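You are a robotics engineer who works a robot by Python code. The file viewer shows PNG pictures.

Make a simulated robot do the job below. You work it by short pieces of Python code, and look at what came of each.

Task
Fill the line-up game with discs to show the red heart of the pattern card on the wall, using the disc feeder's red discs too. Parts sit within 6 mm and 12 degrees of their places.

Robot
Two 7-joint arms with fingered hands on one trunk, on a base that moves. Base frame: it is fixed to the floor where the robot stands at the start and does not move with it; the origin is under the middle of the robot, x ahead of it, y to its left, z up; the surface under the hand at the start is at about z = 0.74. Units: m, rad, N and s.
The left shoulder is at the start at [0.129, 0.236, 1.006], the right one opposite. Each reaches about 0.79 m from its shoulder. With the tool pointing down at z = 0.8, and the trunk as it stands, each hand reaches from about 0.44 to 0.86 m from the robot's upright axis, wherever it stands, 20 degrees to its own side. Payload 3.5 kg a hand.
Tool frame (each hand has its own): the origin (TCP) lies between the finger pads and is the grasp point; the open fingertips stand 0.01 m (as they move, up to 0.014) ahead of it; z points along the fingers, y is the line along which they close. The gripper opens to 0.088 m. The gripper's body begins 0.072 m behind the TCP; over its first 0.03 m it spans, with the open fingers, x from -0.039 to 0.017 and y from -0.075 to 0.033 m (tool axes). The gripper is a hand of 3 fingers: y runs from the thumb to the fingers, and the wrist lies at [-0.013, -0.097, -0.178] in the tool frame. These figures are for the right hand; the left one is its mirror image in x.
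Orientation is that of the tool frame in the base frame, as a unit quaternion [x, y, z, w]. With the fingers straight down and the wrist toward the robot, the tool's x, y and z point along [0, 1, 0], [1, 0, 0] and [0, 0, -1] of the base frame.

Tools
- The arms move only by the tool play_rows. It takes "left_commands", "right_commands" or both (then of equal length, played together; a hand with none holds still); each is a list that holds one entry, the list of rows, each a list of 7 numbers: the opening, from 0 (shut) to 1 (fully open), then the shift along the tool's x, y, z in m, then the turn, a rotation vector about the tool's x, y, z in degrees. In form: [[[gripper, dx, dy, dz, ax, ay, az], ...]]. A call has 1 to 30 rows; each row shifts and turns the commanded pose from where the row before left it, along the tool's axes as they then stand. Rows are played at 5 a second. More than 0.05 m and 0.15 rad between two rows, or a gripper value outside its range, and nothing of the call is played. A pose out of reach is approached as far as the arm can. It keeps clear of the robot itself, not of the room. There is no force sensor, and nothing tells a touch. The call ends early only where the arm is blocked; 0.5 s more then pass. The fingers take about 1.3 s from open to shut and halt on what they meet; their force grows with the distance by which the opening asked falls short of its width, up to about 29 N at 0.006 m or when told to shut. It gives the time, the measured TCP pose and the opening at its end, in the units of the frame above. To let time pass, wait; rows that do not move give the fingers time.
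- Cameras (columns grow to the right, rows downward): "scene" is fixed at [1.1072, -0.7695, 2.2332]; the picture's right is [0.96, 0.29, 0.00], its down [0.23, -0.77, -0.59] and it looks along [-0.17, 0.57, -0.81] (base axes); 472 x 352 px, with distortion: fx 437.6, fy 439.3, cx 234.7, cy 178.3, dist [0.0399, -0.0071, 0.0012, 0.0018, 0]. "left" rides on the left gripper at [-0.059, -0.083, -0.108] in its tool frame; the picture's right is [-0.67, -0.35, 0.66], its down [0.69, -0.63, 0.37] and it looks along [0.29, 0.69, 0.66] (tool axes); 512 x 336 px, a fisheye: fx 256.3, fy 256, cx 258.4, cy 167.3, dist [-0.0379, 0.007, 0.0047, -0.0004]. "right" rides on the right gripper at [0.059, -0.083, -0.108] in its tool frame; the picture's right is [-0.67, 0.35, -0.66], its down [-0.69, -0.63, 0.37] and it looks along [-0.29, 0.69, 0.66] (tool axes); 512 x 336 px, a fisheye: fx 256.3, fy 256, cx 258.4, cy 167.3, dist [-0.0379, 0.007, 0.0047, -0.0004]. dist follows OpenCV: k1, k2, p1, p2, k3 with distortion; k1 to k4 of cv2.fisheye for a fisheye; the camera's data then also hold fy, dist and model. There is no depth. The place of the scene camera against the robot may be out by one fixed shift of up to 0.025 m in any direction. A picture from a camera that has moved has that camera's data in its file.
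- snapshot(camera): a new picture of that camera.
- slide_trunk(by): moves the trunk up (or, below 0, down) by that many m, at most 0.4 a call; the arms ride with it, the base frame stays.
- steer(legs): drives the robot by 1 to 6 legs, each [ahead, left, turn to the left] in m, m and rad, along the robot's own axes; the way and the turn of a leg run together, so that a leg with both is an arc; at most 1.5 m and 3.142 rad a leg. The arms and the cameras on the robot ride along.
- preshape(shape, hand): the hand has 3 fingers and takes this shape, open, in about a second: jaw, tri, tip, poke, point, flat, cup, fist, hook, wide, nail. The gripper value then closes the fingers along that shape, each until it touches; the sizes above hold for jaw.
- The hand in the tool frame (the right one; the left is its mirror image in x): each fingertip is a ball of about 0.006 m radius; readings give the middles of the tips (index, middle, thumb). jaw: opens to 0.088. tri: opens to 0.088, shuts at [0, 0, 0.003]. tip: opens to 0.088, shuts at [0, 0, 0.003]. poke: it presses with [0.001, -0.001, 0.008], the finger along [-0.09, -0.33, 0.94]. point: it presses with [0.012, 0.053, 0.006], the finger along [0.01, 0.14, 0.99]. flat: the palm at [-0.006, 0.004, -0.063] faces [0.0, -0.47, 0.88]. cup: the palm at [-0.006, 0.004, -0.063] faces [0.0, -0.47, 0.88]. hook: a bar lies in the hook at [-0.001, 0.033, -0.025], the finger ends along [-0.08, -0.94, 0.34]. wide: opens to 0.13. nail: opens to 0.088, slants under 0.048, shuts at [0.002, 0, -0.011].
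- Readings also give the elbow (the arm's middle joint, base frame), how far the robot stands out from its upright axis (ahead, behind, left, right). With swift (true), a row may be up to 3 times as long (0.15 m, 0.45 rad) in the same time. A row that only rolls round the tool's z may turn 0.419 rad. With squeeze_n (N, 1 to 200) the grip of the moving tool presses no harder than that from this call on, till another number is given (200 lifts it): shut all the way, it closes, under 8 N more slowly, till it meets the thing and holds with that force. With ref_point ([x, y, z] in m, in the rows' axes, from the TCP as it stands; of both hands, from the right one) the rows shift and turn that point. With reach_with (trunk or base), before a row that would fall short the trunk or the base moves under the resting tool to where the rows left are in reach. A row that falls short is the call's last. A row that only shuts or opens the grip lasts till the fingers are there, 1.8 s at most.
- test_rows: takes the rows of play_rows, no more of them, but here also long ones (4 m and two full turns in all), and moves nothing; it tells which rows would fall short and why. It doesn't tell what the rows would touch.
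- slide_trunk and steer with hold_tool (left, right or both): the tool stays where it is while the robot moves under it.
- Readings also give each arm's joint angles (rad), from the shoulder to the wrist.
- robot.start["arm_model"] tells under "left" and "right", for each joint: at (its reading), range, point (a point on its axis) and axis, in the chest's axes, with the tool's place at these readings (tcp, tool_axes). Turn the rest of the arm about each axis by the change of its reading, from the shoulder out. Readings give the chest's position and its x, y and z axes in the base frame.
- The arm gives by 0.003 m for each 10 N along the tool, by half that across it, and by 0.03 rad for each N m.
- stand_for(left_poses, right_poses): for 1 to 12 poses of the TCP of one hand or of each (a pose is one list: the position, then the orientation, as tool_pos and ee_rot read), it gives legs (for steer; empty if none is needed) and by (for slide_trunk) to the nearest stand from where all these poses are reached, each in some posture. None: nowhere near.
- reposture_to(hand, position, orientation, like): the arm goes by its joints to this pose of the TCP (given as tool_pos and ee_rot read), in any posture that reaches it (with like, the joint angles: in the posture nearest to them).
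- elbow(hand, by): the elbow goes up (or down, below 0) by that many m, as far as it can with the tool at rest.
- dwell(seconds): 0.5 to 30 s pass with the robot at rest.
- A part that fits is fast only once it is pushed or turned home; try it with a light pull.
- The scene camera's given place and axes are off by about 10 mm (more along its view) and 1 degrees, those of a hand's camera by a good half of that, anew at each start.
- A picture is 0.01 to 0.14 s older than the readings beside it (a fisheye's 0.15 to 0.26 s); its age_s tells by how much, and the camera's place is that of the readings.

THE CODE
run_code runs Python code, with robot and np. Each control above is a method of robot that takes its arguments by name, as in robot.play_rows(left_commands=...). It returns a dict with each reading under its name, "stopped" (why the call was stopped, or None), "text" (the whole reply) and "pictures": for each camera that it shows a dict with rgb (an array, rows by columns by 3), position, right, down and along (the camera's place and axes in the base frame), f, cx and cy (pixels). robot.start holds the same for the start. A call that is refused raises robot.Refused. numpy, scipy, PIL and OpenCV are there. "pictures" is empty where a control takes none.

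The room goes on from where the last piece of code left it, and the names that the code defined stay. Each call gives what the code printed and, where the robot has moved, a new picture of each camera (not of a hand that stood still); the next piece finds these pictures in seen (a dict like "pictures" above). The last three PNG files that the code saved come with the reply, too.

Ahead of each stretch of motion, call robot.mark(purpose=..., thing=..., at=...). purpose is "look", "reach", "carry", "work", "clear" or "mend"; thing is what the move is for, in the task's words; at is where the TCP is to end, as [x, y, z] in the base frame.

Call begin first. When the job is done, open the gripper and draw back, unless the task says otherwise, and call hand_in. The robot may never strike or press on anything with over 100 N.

Request:
begin()

```text
The code runs in /workdir/runs/start0.
clock: 0.0
left_tool_pos: [0.3975, 0.2615, 1.0298]
left_ee_rot: [0.707, 0.707, -0.001, -0.001]
left_opening: 0.088
left_shape: jaw
left_fingertips: [[-0.0045, 0.049, 0.0018], [0.0089, 0.05, 0.0031], [-0.0008, -0.0498, 0.001]]
left_joint angles: [1.375, 1.871, -0.197, 2.402, 2.428, -1.908, 1.71]
left_elbow: [0.177, 0.5129, 1.1114]
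right_tool_pos: [0.4553, -0.1086, 1.1336]
right_ee_rot: [0.707, 0.707, -0.002, -0.001]
right_opening: 0.0876
right_shape: jaw
right_fingertips: [[0.0053, 0.0494, 0.0018], [-0.0091, 0.0502, 0.0035], [-0.0003, -0.0498, 0.001]]
right_joint angles: [2.641, 1.22, -1.354, 1.93, 2.485, -2.051, 1.986]
right_elbow: [0.2894, -0.3875, 1.225]
trunk travel left (down, up): [-0.1, 0.355]
robot x, y, heading: [0.0012, 0.0023, 0.006]
stands out: [0.52, 0.255, 0.583, 0.447]
chest position: [0.0706, 0.0015, 1.008]
chest axes: [[0.945, -0.0002, -0.327], [0.0, 1.0, -0.0007], [0.327, 0.0006, 0.945]]
at 0 s; pictures: scene, right, left
```

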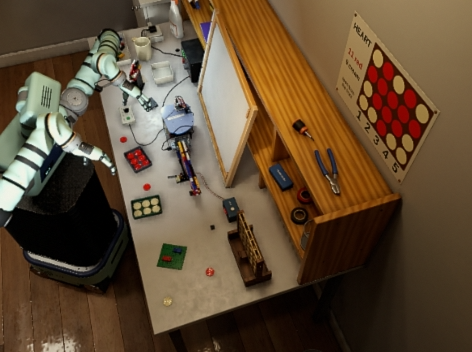

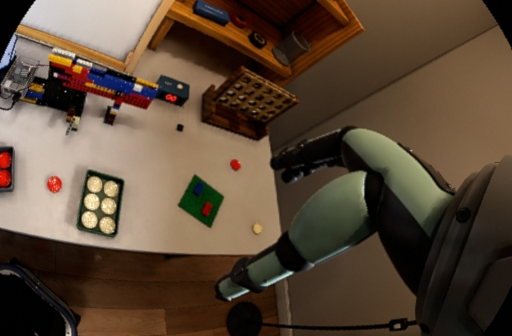

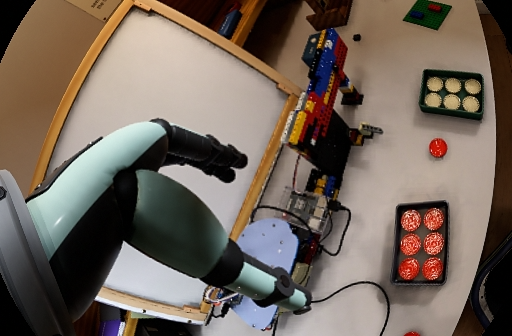

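```python
from PIL import Image
import cv2
print(robot.start.keys())
P=robot.start['pictures']
for k,v in P.items():
    print(k,{a:(b if a!='rgb' else b.shape) for a,b in v.items()})
def big(rgb,box=None,s=4,name='a.png'):
    im=Image.fromarray(rgb)
    if box: im=im.crop(box)
    im=im.resize((int(im.width*s),int(im.height*s)),Image.LANCZOS)
    im.save(name)
big(P['scene']['rgb'],None,3,'s.png')
big(P['scene']['rgb'],(320,0,460,200),6,'card.png')
big(P['right']['rgb'],None,3,'r.png')
print(robot.start['arm_model'])
print([m for m in dir(robot) if not m.startswith('_')])
```

```text
dict_keys(['stopped', 'text', 'clock', 'left_tool_pos', 'left_ee_rot', 'left_opening', 'left_shape', 'left_fingertips', 'left_joint angles', 'left_elbow', 'right_tool_pos', 'right_ee_rot', 'right_opening', 'right_shape', 'right_fingertips', 'right_joint angles', 'right_elbow', 'trunk travel left (down, up)', 'robot x, y, heading', 'stands out', 'chest position', 'chest axes', 'pictures', 'arm_model'])
scene {'position': array([ 1.1072, -0.7695,  2.2332]), 'right': array([0.9581, 0.2865, 0.    ]), 'down': array([ 0.2314, -0.7736, -0.5899]), 'along': array([-0.169 ,  0.5651, -0.8075]), 'f': 437.6, 'cx': 234.7, 'cy': 178.3, 'fy': 439.3, 'dist': array([ 0.0399, -0.0071,  0.0012,  0.0018,  0.    ]), 'model': 'radial', 'age_s': 0.085, 'rgb': (352, 472, 3)}
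right {'position': array([ 0.3734, -0.0498,  1.2414]), 'right': array([ 0.3486, -0.6693,  0.6561]), 'down': array([-0.6293, -0.6859, -0.3652]), 'along': array([ 0.6946, -0.2856, -0.6604]), 'f': 256.3, 'cx': 258.4, 'cy': 167.3, 'fy': 256.0, 'dist': array([-0.0379,  0.007 ,  0.0047, -0.0004]), 'model': 'fisheye', 'age_s': 0.215, 'rgb': (336, 512, 3)}
left {'position': array([0.3148, 0.2028, 1.1372]), 'right': array([-0.3484, -0.6696, -0.6559]), 'down': array([-0.6313,  0.6849, -0.364 ]), 'along': array([ 0.6929,  0.2873, -0.6613]), 'f': 256.3, 'cx': 258.4, 'cy': 167.3, 'fy': 256.0, 'dist': array([-0.0379,  0.007 ,  0.0047, -0.0004]), 'model': 'fisheye', 'age_s': 0.247, 'rgb': (336, 512, 3)}
{'left': {'at': [1.37497, 1.87134, -0.19635, 2.40122, 2.42863, -1.90764, 1.71025], 'range': [[-1.15192, 2.96706], [-0.40143, 2.56563], [-2.56563, 2.56563], [0.03491, 2.51327], [-2.86234, 2.86234], [-2.86234, 2.86234], [-3.00197, 3.00197]], 'point': [[0.036, 0.1724, 0.0004], [0.0555, 0.235, 0.0158], [0.0553, 0.3213, 0.0426], [0.0659, 0.5147, 0.1306], [0.0974, 0.4461, 0.1897], [0.1474, 0.2732, 0.2632], [0.1931, 0.2733, 0.2326]], 'axis': [[0.0013, -0.9552, -0.2961], [0.1912, -0.2904, 0.9376], [0.0018, -0.9551, -0.2962], [0.9254, 0.1139, -0.3615], [-0.257, 0.8895, -0.3777], [-0.8925, 0.1197, -0.435], [-0.8315, -0.0017, 0.5556]], 'slides': [False, False, False, False, False, False, False], 'tcp': [0.2975, 0.2609, 0.1272], 'tool_axes': [[-0.0013, 1.0, 0.0012], [0.9441, 0.0008, 0.3297], [0.3297, 0.0015, -0.9441]]}, 'right': {'at': [2.64051, 1.21946, -1.3542, 1.92999, 2.48483, -2.05041, 1.98618], 'range': [[-1.15192, 2.96706], [-0.40143, 2.56563], [-2.56563, 2.56563], [0.03491, 2.51327], [-2.86234, 2.86234], [-2.86234, 2.86234], [-3.00197, 3.00197]], 'point': [[0.0361, -0.1737, 0.0002], [0.0455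, -0.23, 0.0359], [0.0716, -0.2845, 0.1031], [0.1377, -0.3886, 0.2765], [0.1537, -0.3092, 0.3278], [0.1672, -0.1229, 0.3817], [0.2129, -0.1228, 0.3511]], 'axis': [[-0.0009, -0.9555, 0.2949], [0.8787, -0.1415, -0.4559], [0.2887, -0.603, 0.7437], [-0.9399, -0.0306, 0.3401], [0.0692, 0.9583, 0.2774], [0.856, 0.3499, 0.3806], [0.8312, 0.0009, -0.556]], 'slides': [False, False, False, False, False, False, False], 'tcp': [0.3172, -0.11, 0.2457], 'tool_axes': [[-0.0008, 1.0, 0.0004], [0.9443, 0.0006, 0.3292], [0.3292, 0.0007, -0.9443]]}}
['Refused', 'start']
at 0 s; pictures: s.png, card.png, r.png
```

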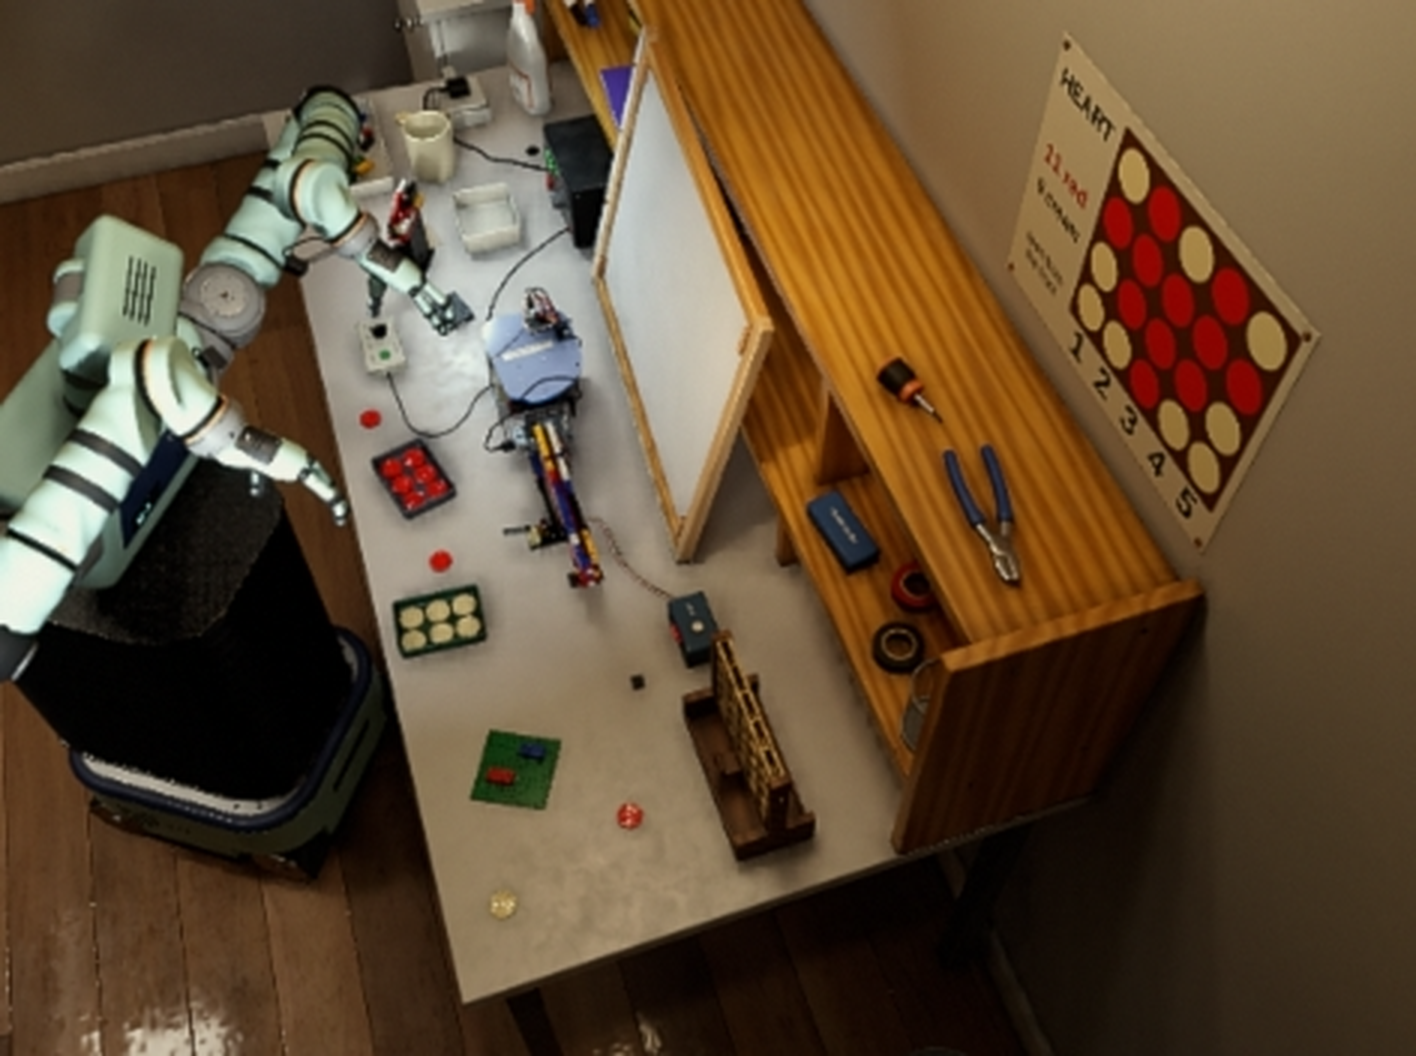

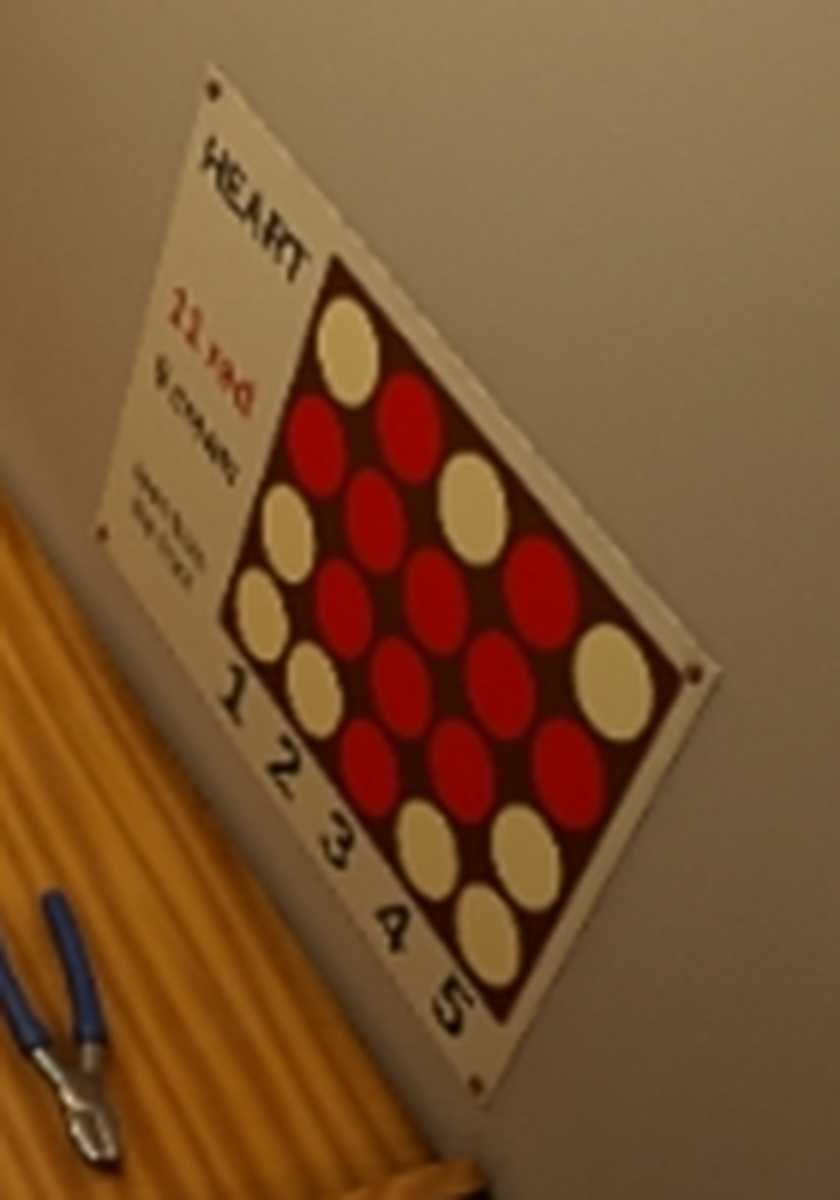

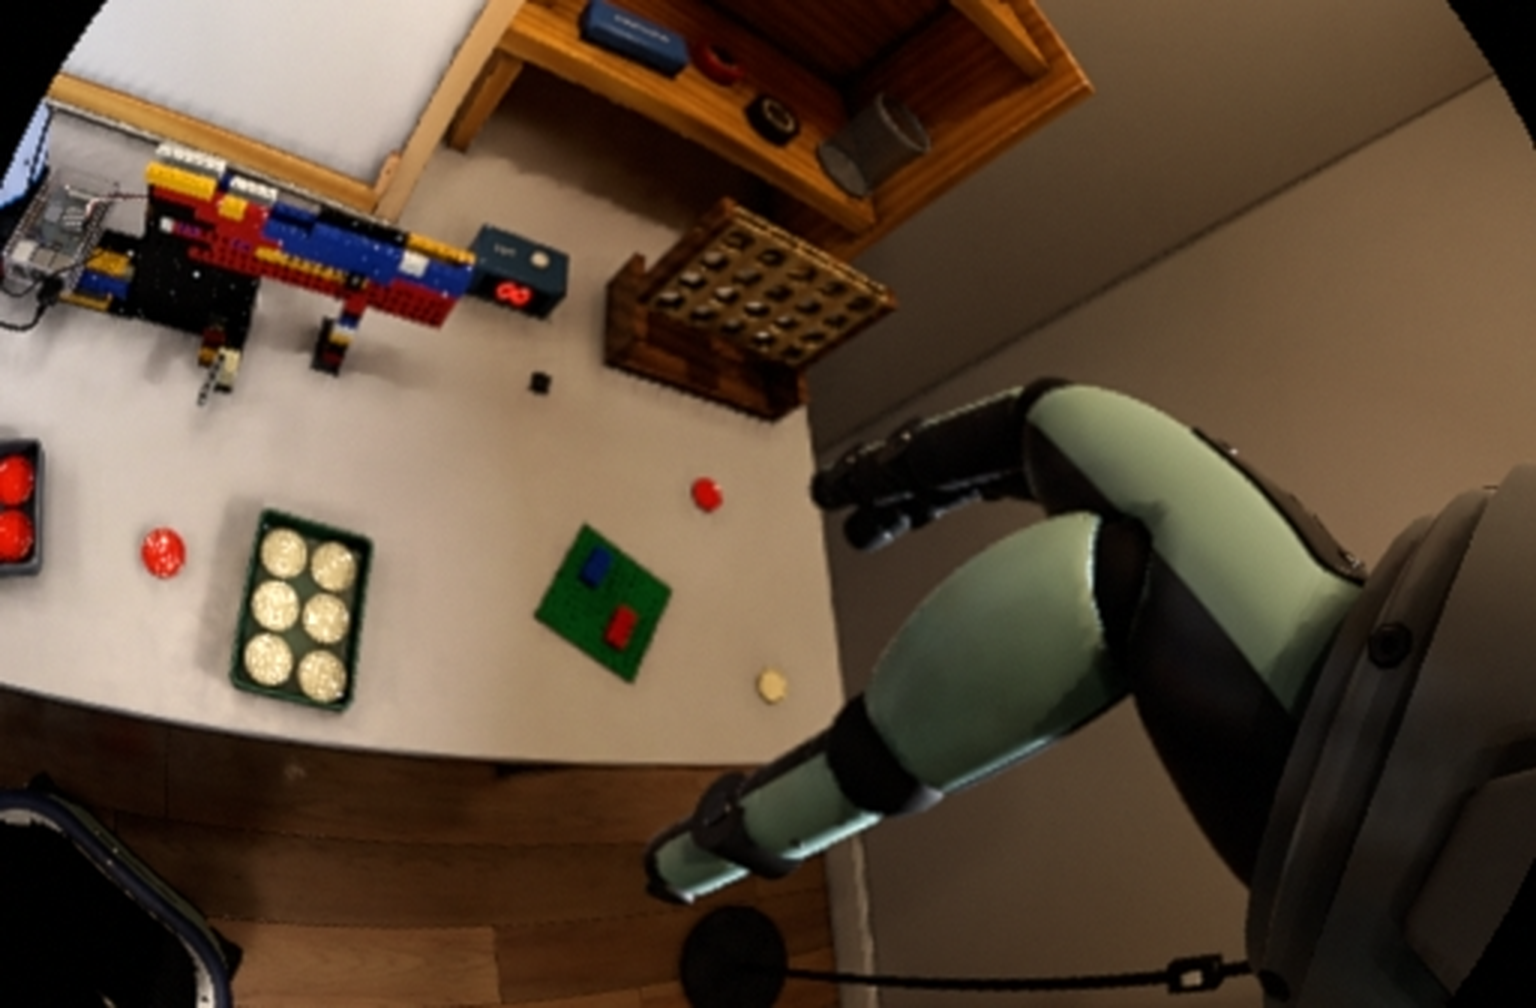

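```python
big(P['scene']['rgb'],(100,50,230,210),8,'a.png')
big(P['scene']['rgb'],(190,180,300,300),10,'b.png')
big(P['left']['rgb'],None,3,'l.png')
```

```text
at 0 s; pictures: a.png, b.png, l.png
```

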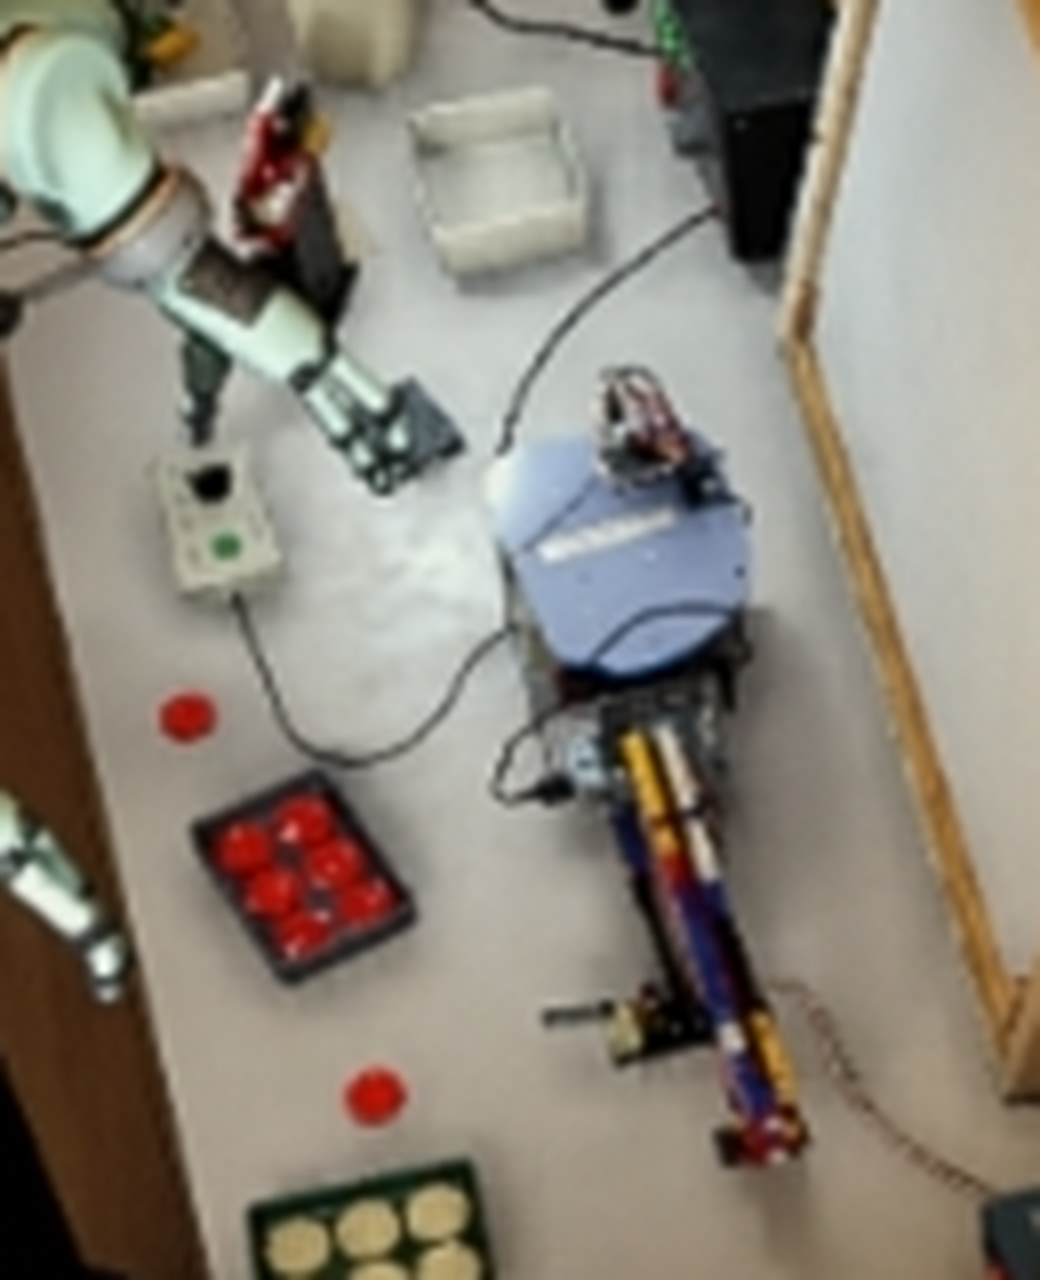

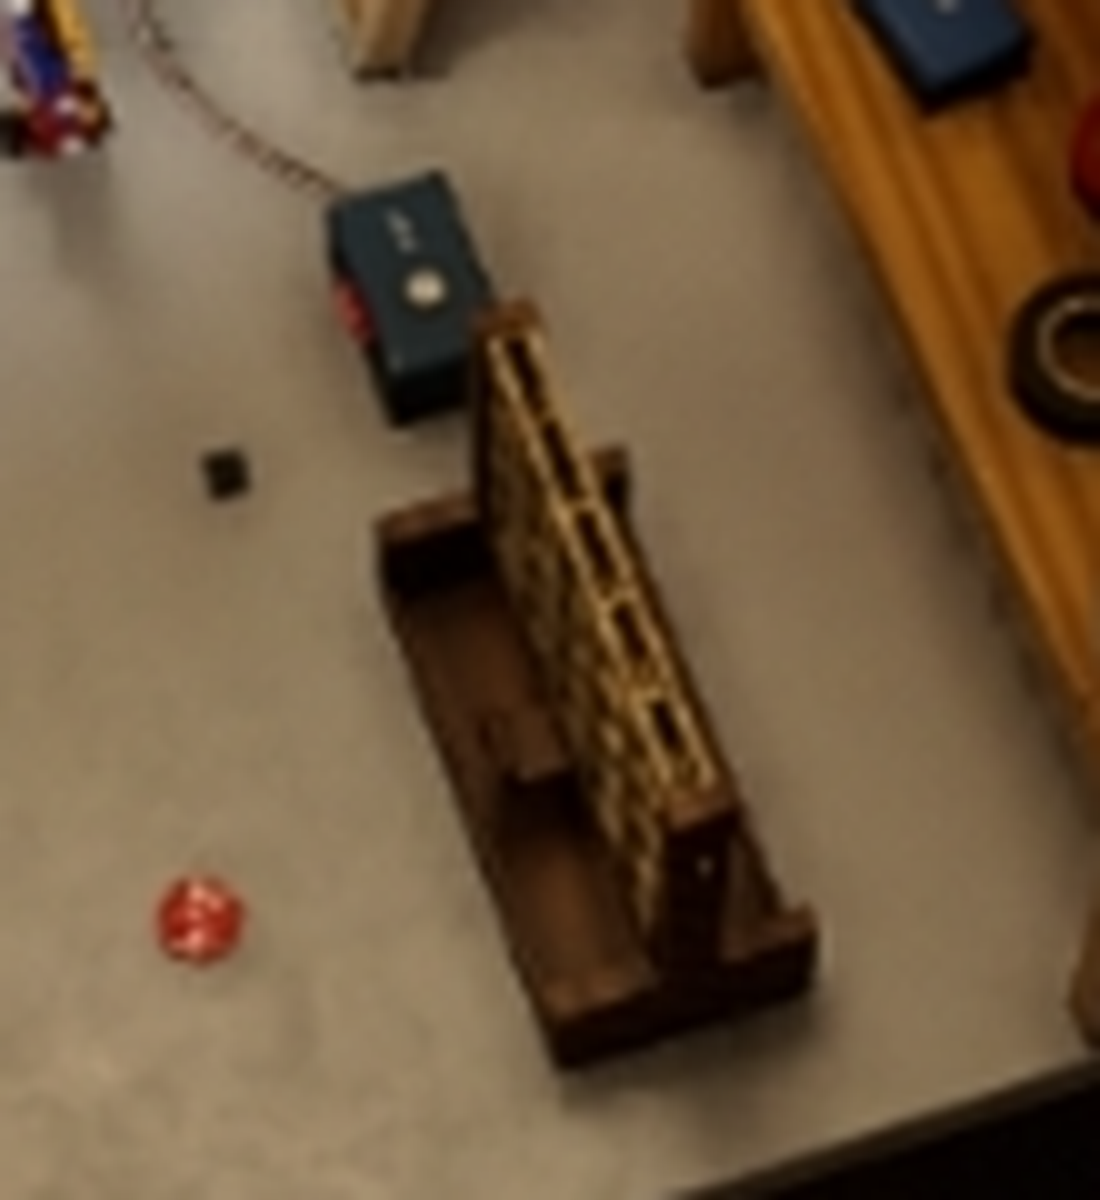

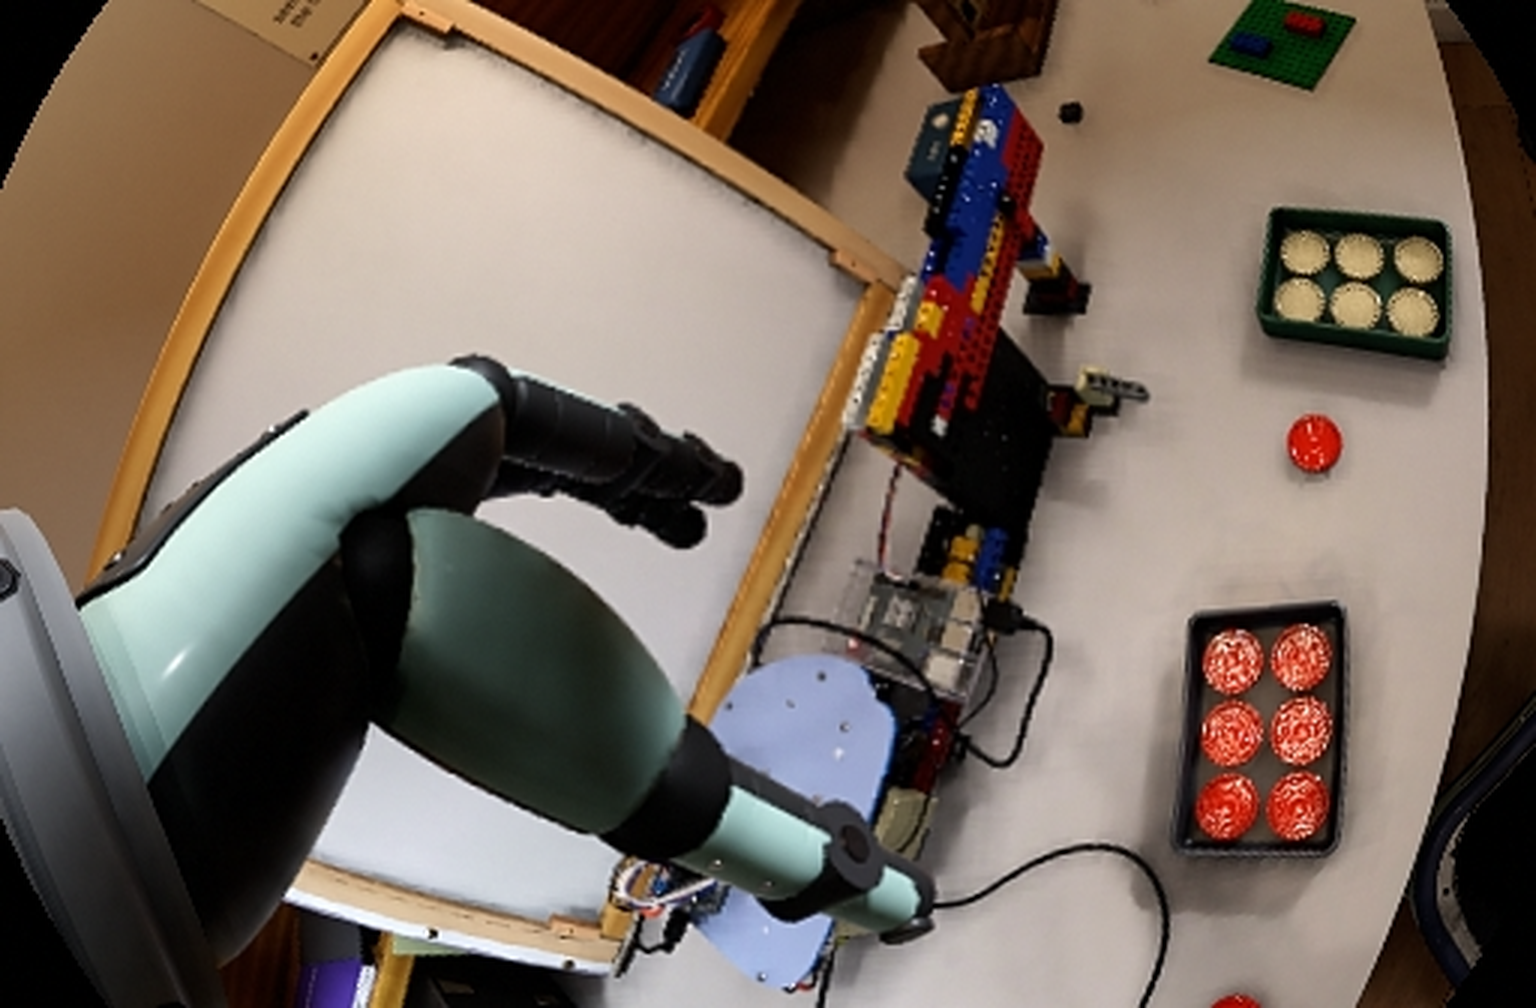

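```python
from scipy.spatial.transform import Rotation as Rot
def camR(c): return np.array([c['right'],c['down'],c['along']])
def proj(c,X):
    X=np.atleast_2d(np.array(X,float))
    p=(X-c['position'])@camR(c).T
    d=c['dist']
    if c['model']=='fisheye':
        r=np.hypot(p[:,0],p[:,1]); th=np.arctan2(r,p[:,2])
        td=th*(1+d[0]*th**2+d[1]*th**4+d[2]*th**6+d[3]*th**8)
        s=td/np.maximum(r,1e-12)
        x=p[:,0]*s;y=p[:,1]*s
    else:
        a=p[:,0]/p[:,2];b=p[:,1]/p[:,2];r2=a*a+b*b
        k=1+d[0]*r2+d[1]*r2**2+d[4]*r2**3
        x=a*k+2*d[2]*a*b+d[3]*(r2+2*a*a); y=b*k+d[2]*(r2+2*b*b)+2*d[3]*a*b
    return np.stack([x*c['f']+c['cx'],y*c['fy']+c['cy']],1)
def ray(c,uv):
    uv=np.atleast_2d(np.array(uv,float))
    x=(uv[:,0]-c['cx'])/c['f'];y=(uv[:,1]-c['cy'])/c['fy'];d=c['dist']
    if c['model']=='fisheye':
        td=np.hypot(x,y);th=td.copy()
        for i in range(30): th=td/(1+d[0]*th**2+d[1]*th**4+d[2]*th**6+d[3]*th**8)
        s=np.sin(th)/np.maximum(td,1e-12)
        v=np.stack([x*s,y*s,np.cos(th)],1)
    else:
        K=np.array([[c['f'],0,c['cx']],[0,c['fy'],c['cy']],[0,0,1]])
        u=cv2.undistortPoints(uv.reshape(-1,1,2),K,np.array(d)).reshape(-1,2)
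        v=np.c_[u,np.ones(len(u))];v/=np.linalg.norm(v,axis=1)[:,None]
    return v@camR(c)
def onz(c,uv,z):
    v=ray(c,uv);t=(z-c['position'][2])/v[:,2]
    return c['position']+v*t[:,None]
def tri(obs):
    A=np.zeros((3,3));b=np.zeros(3)
    for c,uv in obs:
        v=ray(c,uv)[0];M=np.eye(3)-np.outer(v,v);A+=M;b+=M@c['position']
    X=np.linalg.solve(A,b)
    return X,[np.round(proj(c,X)[0]-np.array(uv),1) for c,uv in obs]
def plane_view(c,o,u,v,ur,vr,res):
    us=np.arange(ur[0],ur[1],res);vs=np.arange(vr[0],vr[1],res)
    U,V=np.meshgrid(us,vs)
    X=np.array(o)+U[...,None]*np.array(u)+V[...,None]*np.array(v)
    p=proj(c,X.reshape(-1,3)).reshape(U.shape+(2,)).astype(np.float32)
    return cv2.remap(c['rgb'],p[...,0],p[...,1],cv2.INTER_CUBIC)
def top(c,z,xr,yr,res=0.001,name=None,grid=0.05,gain=1.0):
    # picture: right = -y, up = +x
    im=plane_view(c,[0,0,z],[0,-1,0],[-1,0,0],(-yr[1],-yr[0]),(-xr[1],-xr[0]),res)
    im=np.clip(255*(im/255.)**(1/gain),0,255).astype(np.uint8).copy()
    if grid:
        for x in np.arange(np.ceil(xr[0]/grid)*grid,xr[1],grid):
            r=int(round((xr[1]-x)/res));cv2.line(im,(0,r),(12,r),(0,255,255),1);cv2.putText(im,'%.3f'%x,(14,r+4),0,0.4,(0,255,255),1)
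            for y in np.arange(np.ceil(yr[0]/grid)*grid,yr[1],grid):
                cc=int(round((yr[1]-y)/res));cv2.drawMarker(im,(cc,r),(0,255,255),cv2.MARKER_CROSS,5,1)
        for y in np.arange(np.ceil(yr[0]/grid)*grid,yr[1],grid):
            cc=int(round((yr[1]-y)/res));cv2.putText(im,'%.3f'%y,(cc-20,12),0,0.4,(0,255,255),1)
    if name: Image.fromarray(im).save(name)
    return im
top(P['scene'],0.74,(0.3,1.1),(-0.7,1.0),0.001,'a.png',0.1,1.3)
top(P['right'],0.74,(0.3,1.1),(-0.7,0.5),0.001,'b.png',0.1,1.3)
top(P['left'],0.74,(0.3,1.1),(-0.7,0.5),0.001,'c.png',0.1,1.3);
```

```text
at 0 s; pictures: a.png, b.png, c.png
```

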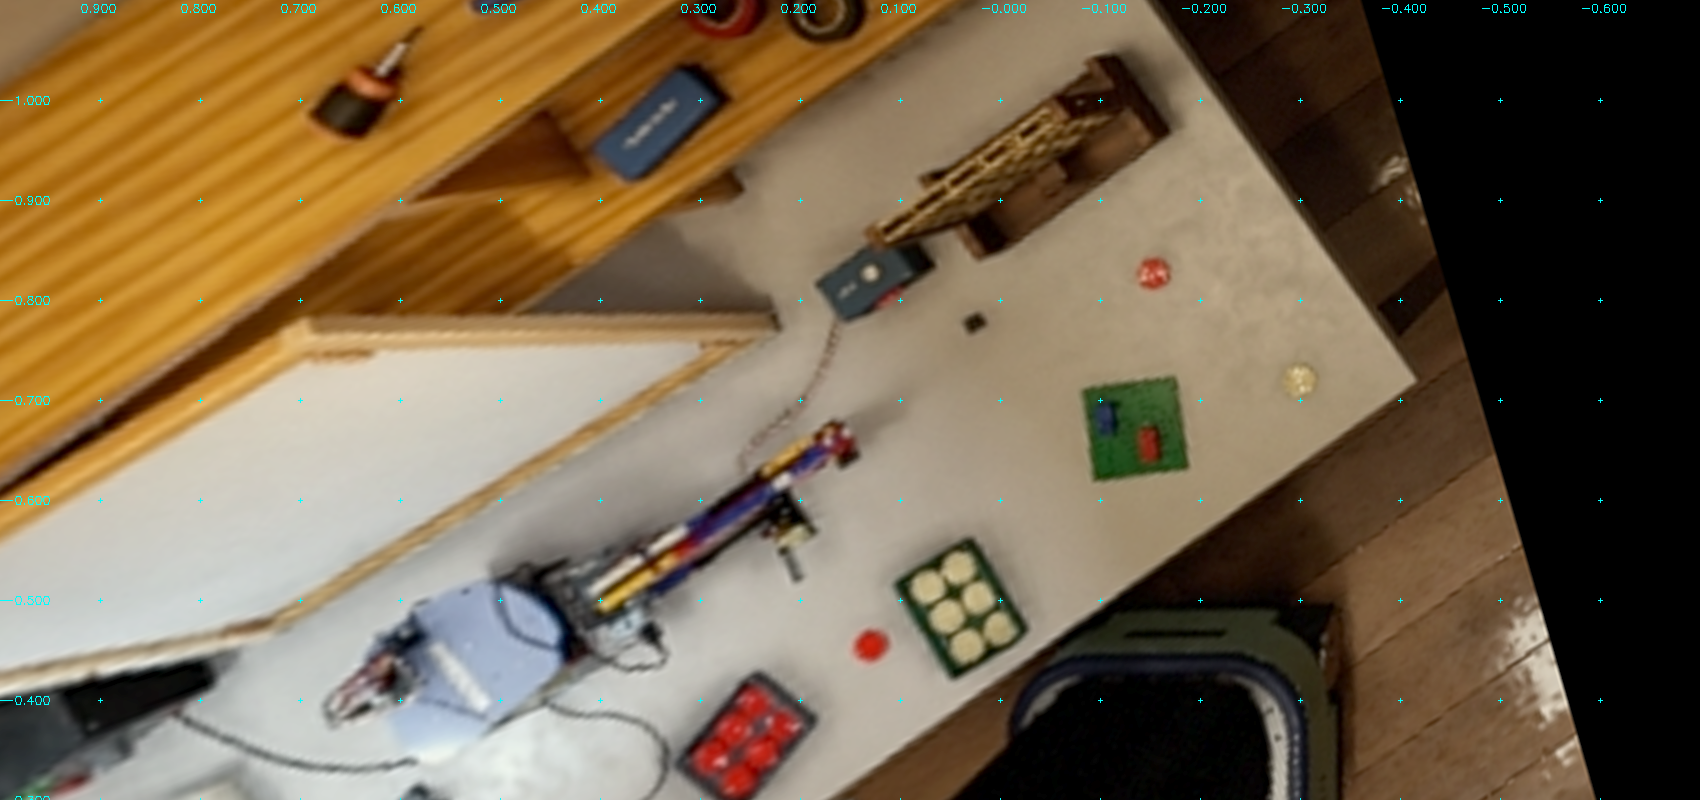

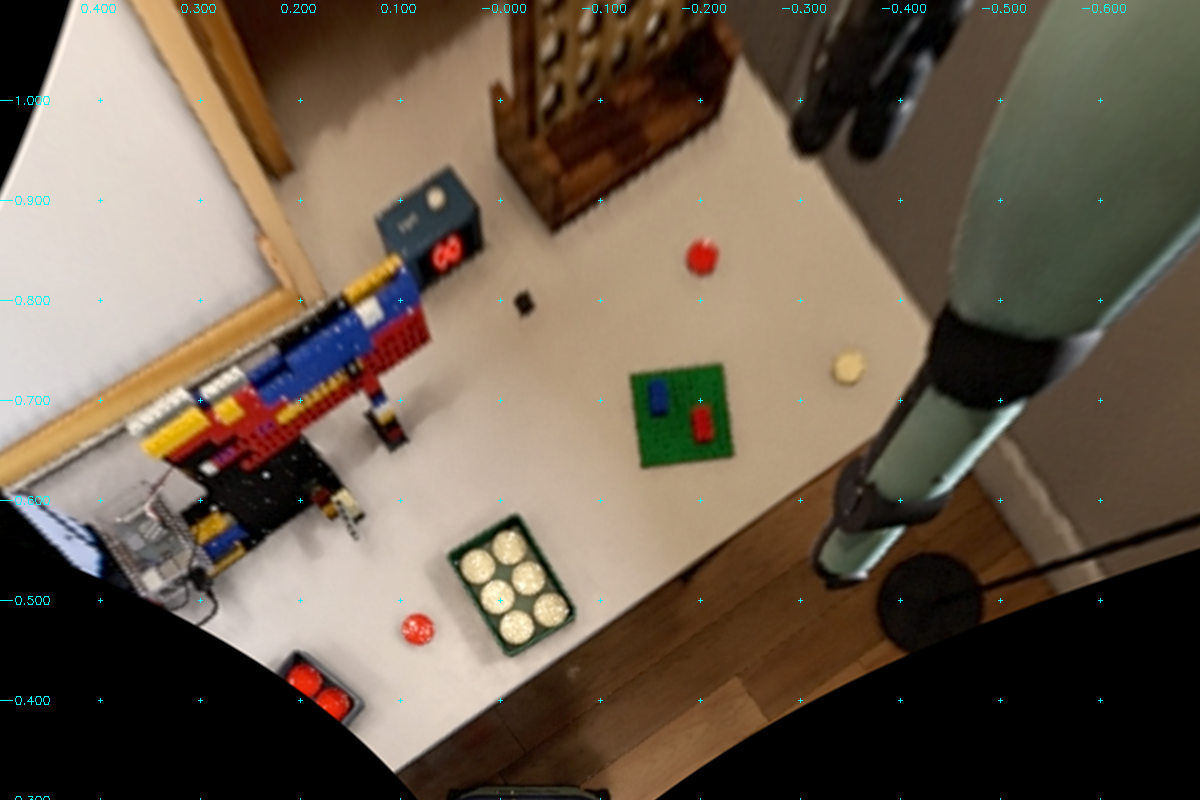

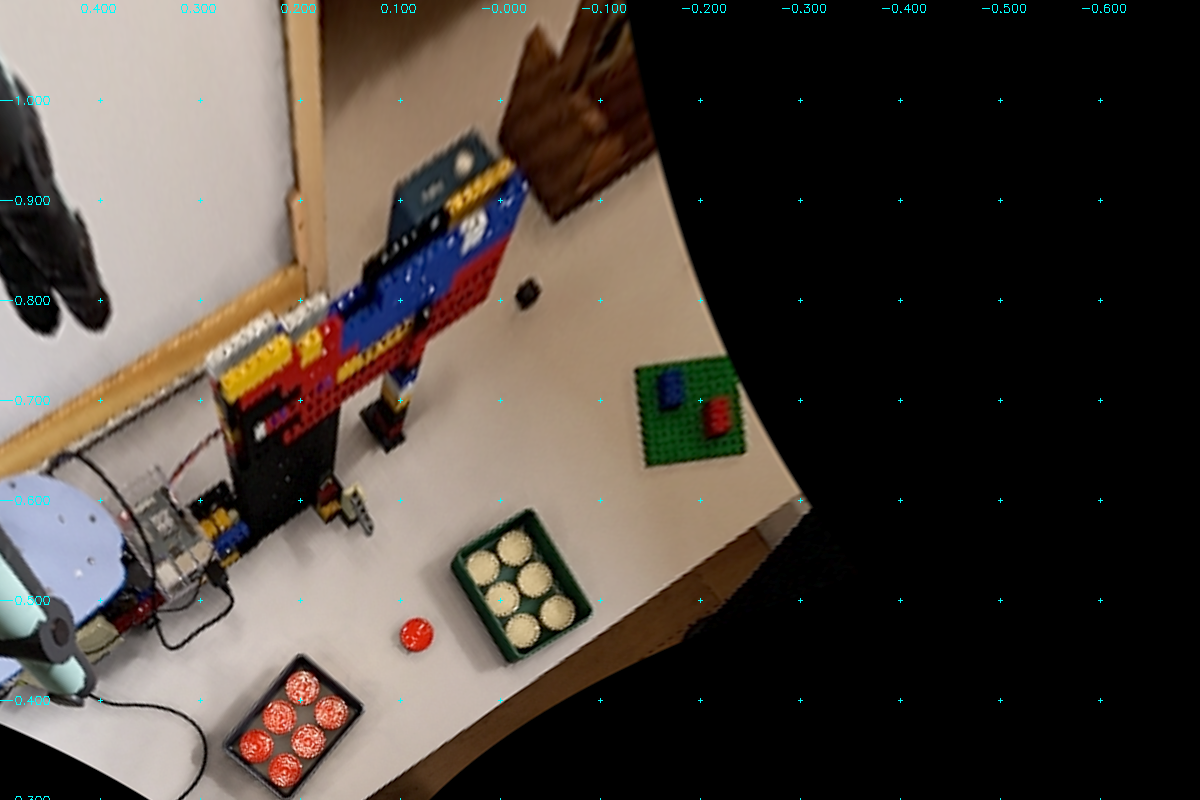

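```python
S=P['scene'];R0=P['right'];L0=P['left']
def b3(u,v,s=3,o=(0,0)): return ((u+.5)/s-.5+o[0],(v+.5)/s-.5+o[1])
pts={
'redA':dict(s=b3(441,561),r=b3(163,552),l=b3(1314,443)),
'redB':dict(s=b3(629,816),r=b3(707,494)),
'cream':dict(s=b3(502,905),r=b3(772,685)),
'black':dict(s=b3(638,682),r=b3(540,382),l=b3(1071,112)),
'btn':dict(s=b3(698,626),r=b3(539,259),l=b3(941,121)),
'g1':dict(s=b3(490,730),r=b3(586,524),l=b3(1209,61)),
'g2':dict(s=b3(471,799),r=b3(534,614),l=b3(1313,90)),
}
# green plate corners are matched by eye from the top views
pts['g1']=dict(r=b3(586,524),s=b3(561,739));pts['g2']=dict(r=b3(534,614),s=b3(490,730),l=b3(1313,90))
pts['g3']=dict(r=b3(633,683),s=b3(471,799));pts['g4']=dict(r=b3(672,592),s=b3(543,809))
pts['g1']['l']=b3(1209,61)
C={'s':S,'r':R0,'l':L0}
for k,d in pts.items():
    print(k,{c:np.round(onz(C[c],d[c],0.745)[0,:2],3) for c in d})
    if 'l' in d and 'r' in d: print('   tri',tri([(R0,d['r']),(L0,d['l'])]))
```

```text
redA {'s': array([0.458, 0.126]), 'r': array([0.47 , 0.081]), 'l': array([0.464, 0.085])}
   tri (array([0.46962458, 0.08297632, 0.73563192]), [array([-0.5,  1.1]), array([-1.2, -0.7])])
redB {'s': array([ 0.827, -0.156]), 'r': array([ 0.839, -0.201])}
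cream {'s': array([ 0.721, -0.302]), 'r': array([ 0.73 , -0.345])}
black {'s': array([0.779, 0.023]), 'r': array([ 0.793, -0.024]), 'l': array([ 0.8  , -0.025])}
   tri (array([ 0.79293936, -0.02303129,  0.74835515]), [array([ 0.3, -0.8]), array([0.8, 0.3])])
btn {'s': array([0.829, 0.127]), 'r': array([0.897, 0.064]), 'l': array([0.928, 0.039])}
   tri (array([0.85642014, 0.05606558, 0.78707064]), [array([ 0.5, -1.1]), array([1.2, 0.4])])
g1 {'r': array([ 0.723, -0.13 ]), 's': array([ 0.712, -0.083]), 'l': array([ 0.726, -0.131])}
   tri (array([ 0.72309596, -0.12965811,  0.74601033]), [array([ 0.2, -0.4]), array([0.4, 0.2])])
g2 {'r': array([ 0.631, -0.14 ]), 's': array([ 0.622, -0.096]), 'l': array([ 0.629, -0.143])}
   tri (array([ 0.62773678, -0.13942768,  0.74858506]), [array([-0.2,  0.7]), array([-0.7, -0.3])])
g3 {'r': array([ 0.643, -0.233]), 's': array([ 0.635, -0.19 ])}
g4 {'r': array([ 0.732, -0.221]), 's': array([ 0.724, -0.177])}
at 0 s; pictures: none, as the robot has not moved
```

```python
def fixS(c):
    c=dict(c);c['position']=np.array(c['position'])+np.array([0.011,-0.045,0]);return c
S=fixS(P['scene'])
TH=np.radians(35.6)
eu=np.array([np.cos(TH),np.sin(TH),0]);ev=np.array([-np.sin(TH),np.cos(TH),0]);ez=np.array([0,0,1.])
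def T(u,v,z=0): return u*eu+v*ev+z*ez
def UV(X): X=np.array(X);return np.stack([X@eu,X@ev,X@ez],-1)
def ttop(c,z,ur,vr,res=0.001,name=None,grid=0.05,gain=1.0):
    im=plane_view(c,[0,0,z],-ev,-eu,(-vr[1],-vr[0]),(-ur[1],-ur[0]),res)
    im=np.clip(255*(im/255.)**(1/gain),0,255).astype(np.uint8).copy()
    if grid:
        for x in np.arange(np.ceil(ur[0]/grid)*grid,ur[1],grid):
            r=int(round((ur[1]-x)/res));cv2.putText(im,'%.3f'%x,(2,r+4),0,0.4,(0,255,255),1)
            for y in np.arange(np.ceil(vr[0]/grid)*grid,vr[1],grid):
                cc=int(round((vr[1]-y)/res));cv2.drawMarker(im,(cc,r),(0,255,255),cv2.MARKER_CROSS,5,1)
        for y in np.arange(np.ceil(vr[0]/grid)*grid,vr[1],grid):
            cc=int(round((vr[1]-y)/res));cv2.putText(im,'%.3f'%y,(cc-20,12),0,0.4,(0,255,255),1)
    if name: Image.fromarray(im).save(name)
    return im
ttop(S,0.74,(0.2,1.1),(-0.9,1.0),0.001,'a.png',0.1,1.3);
big(S['rgb'],(100,0,220,130),10,'b.png')
```

```text
at 0 s; pictures: a.png, b.png
```

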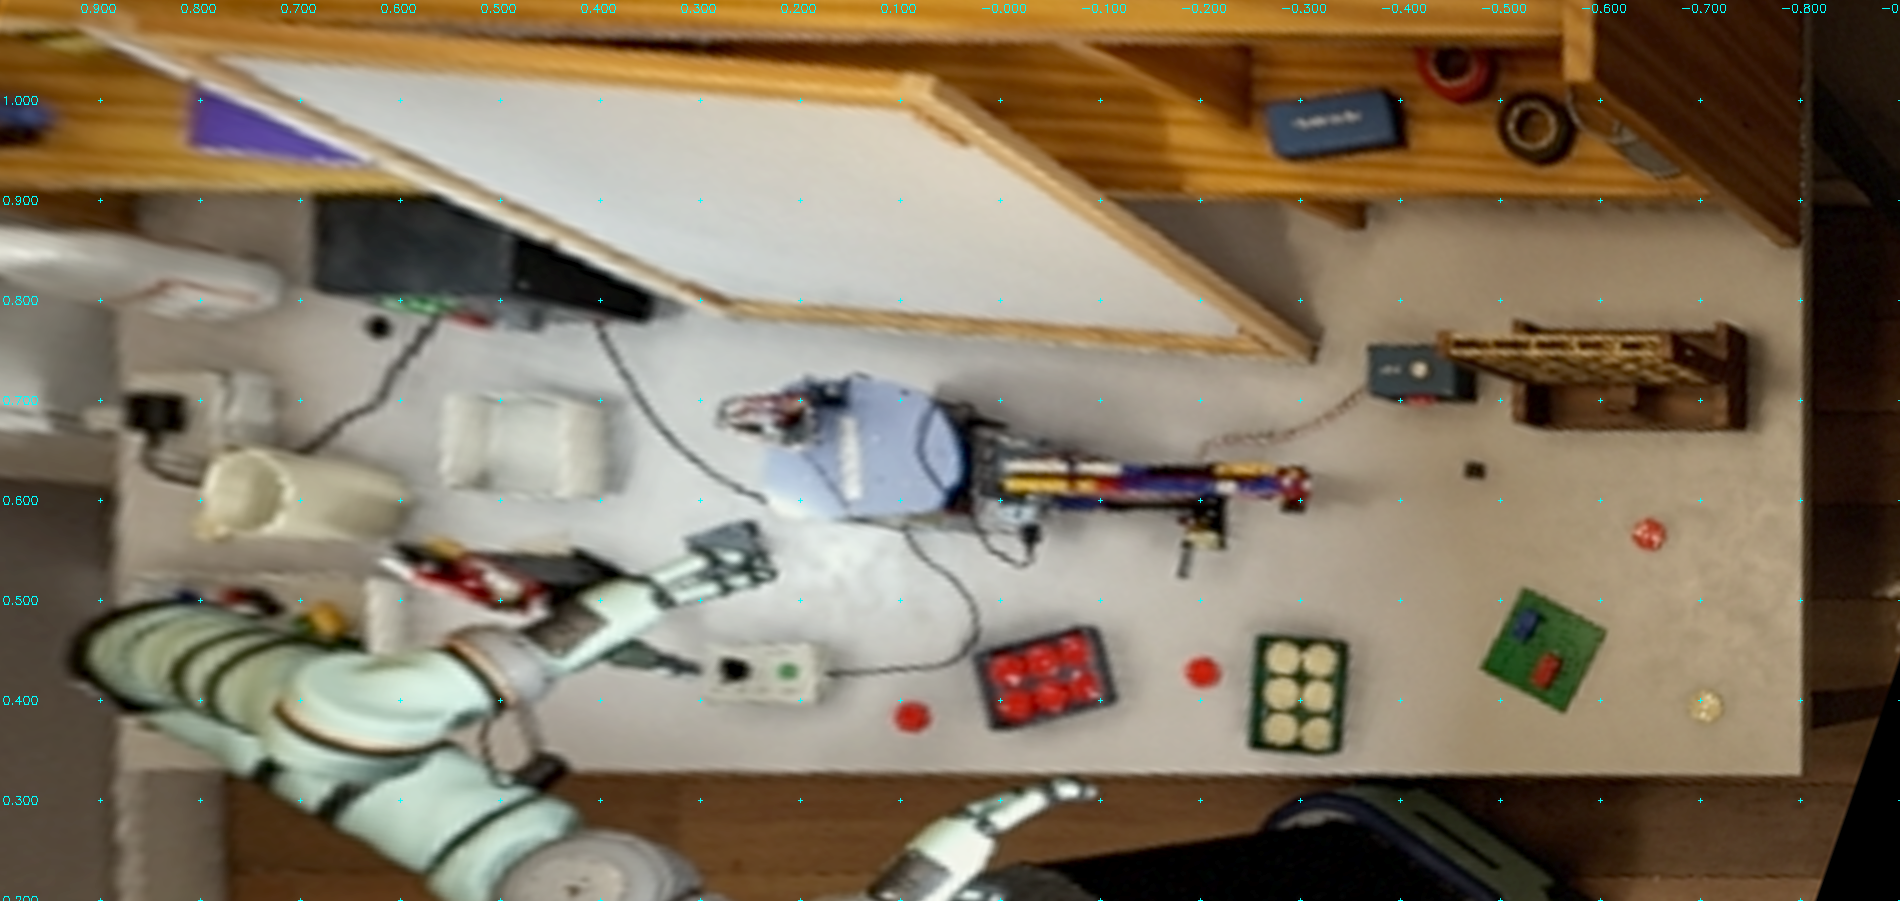

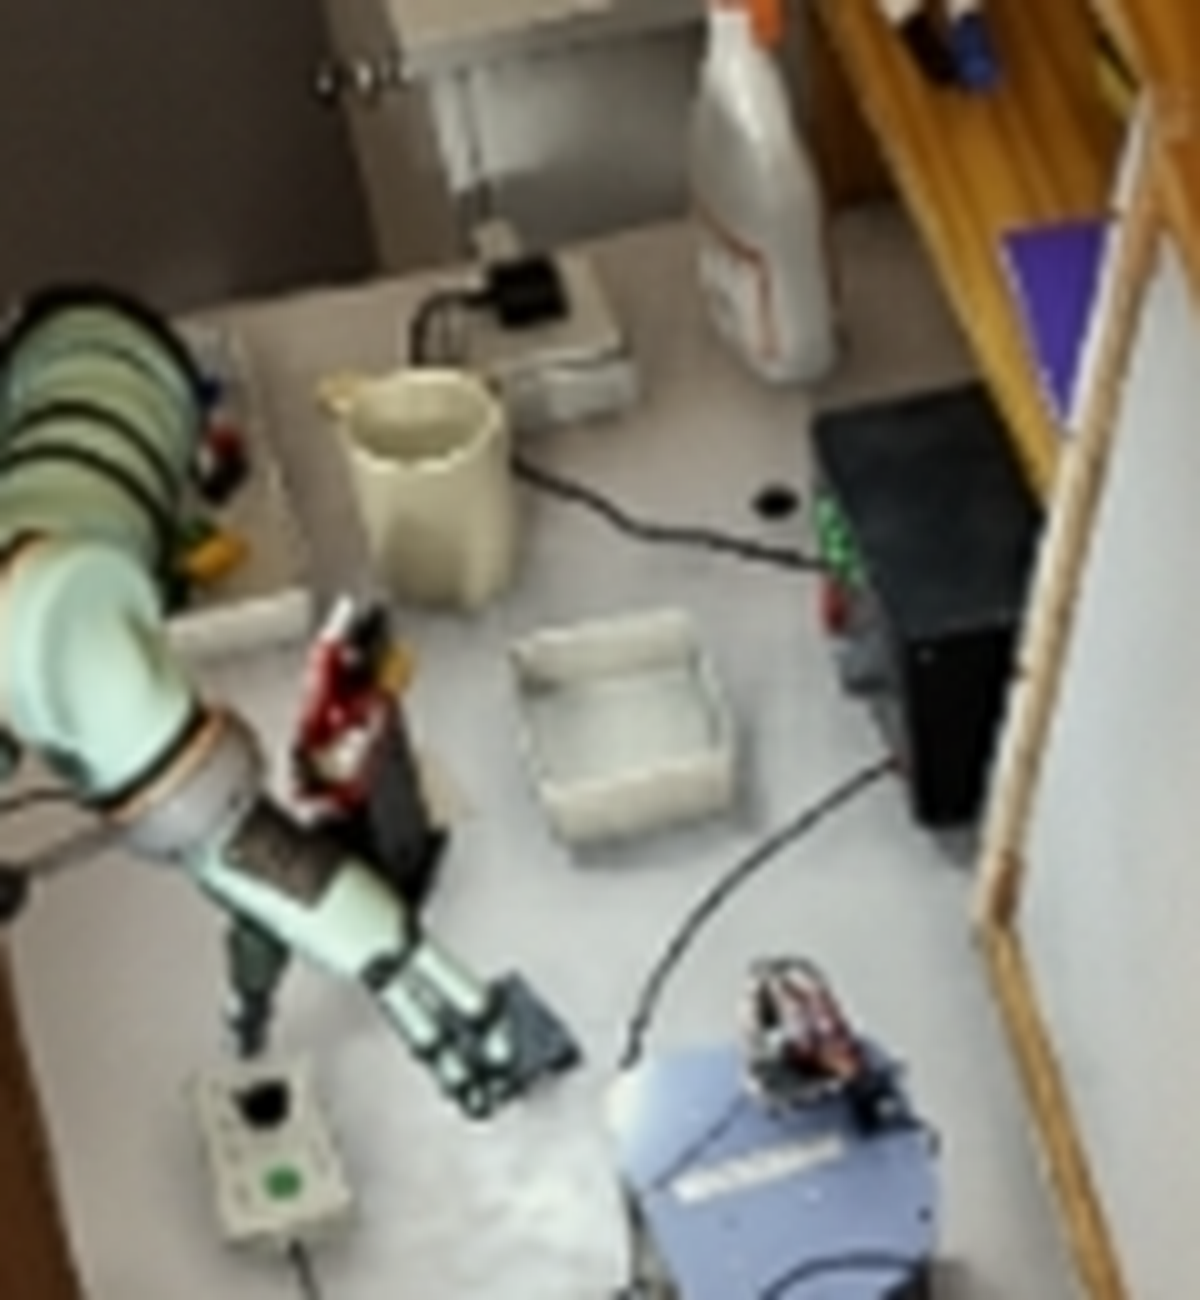

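```python
def crop(c,box,s,name,gain=1.0):
    im=np.clip(255*(c['rgb']/255.)**(1/gain),0,255).astype(np.uint8)
    big(im,box,s,name)
crop(R0,(140,55,310,150),8,'a.png',1.5)
crop(L0,(380,55,500,300),5,'b.png',1.3)
crop(R0,(0,130,140,250),8,'c.png',1.3)
```

```text
at 0 s; pictures: a.png, b.png, c.png
```

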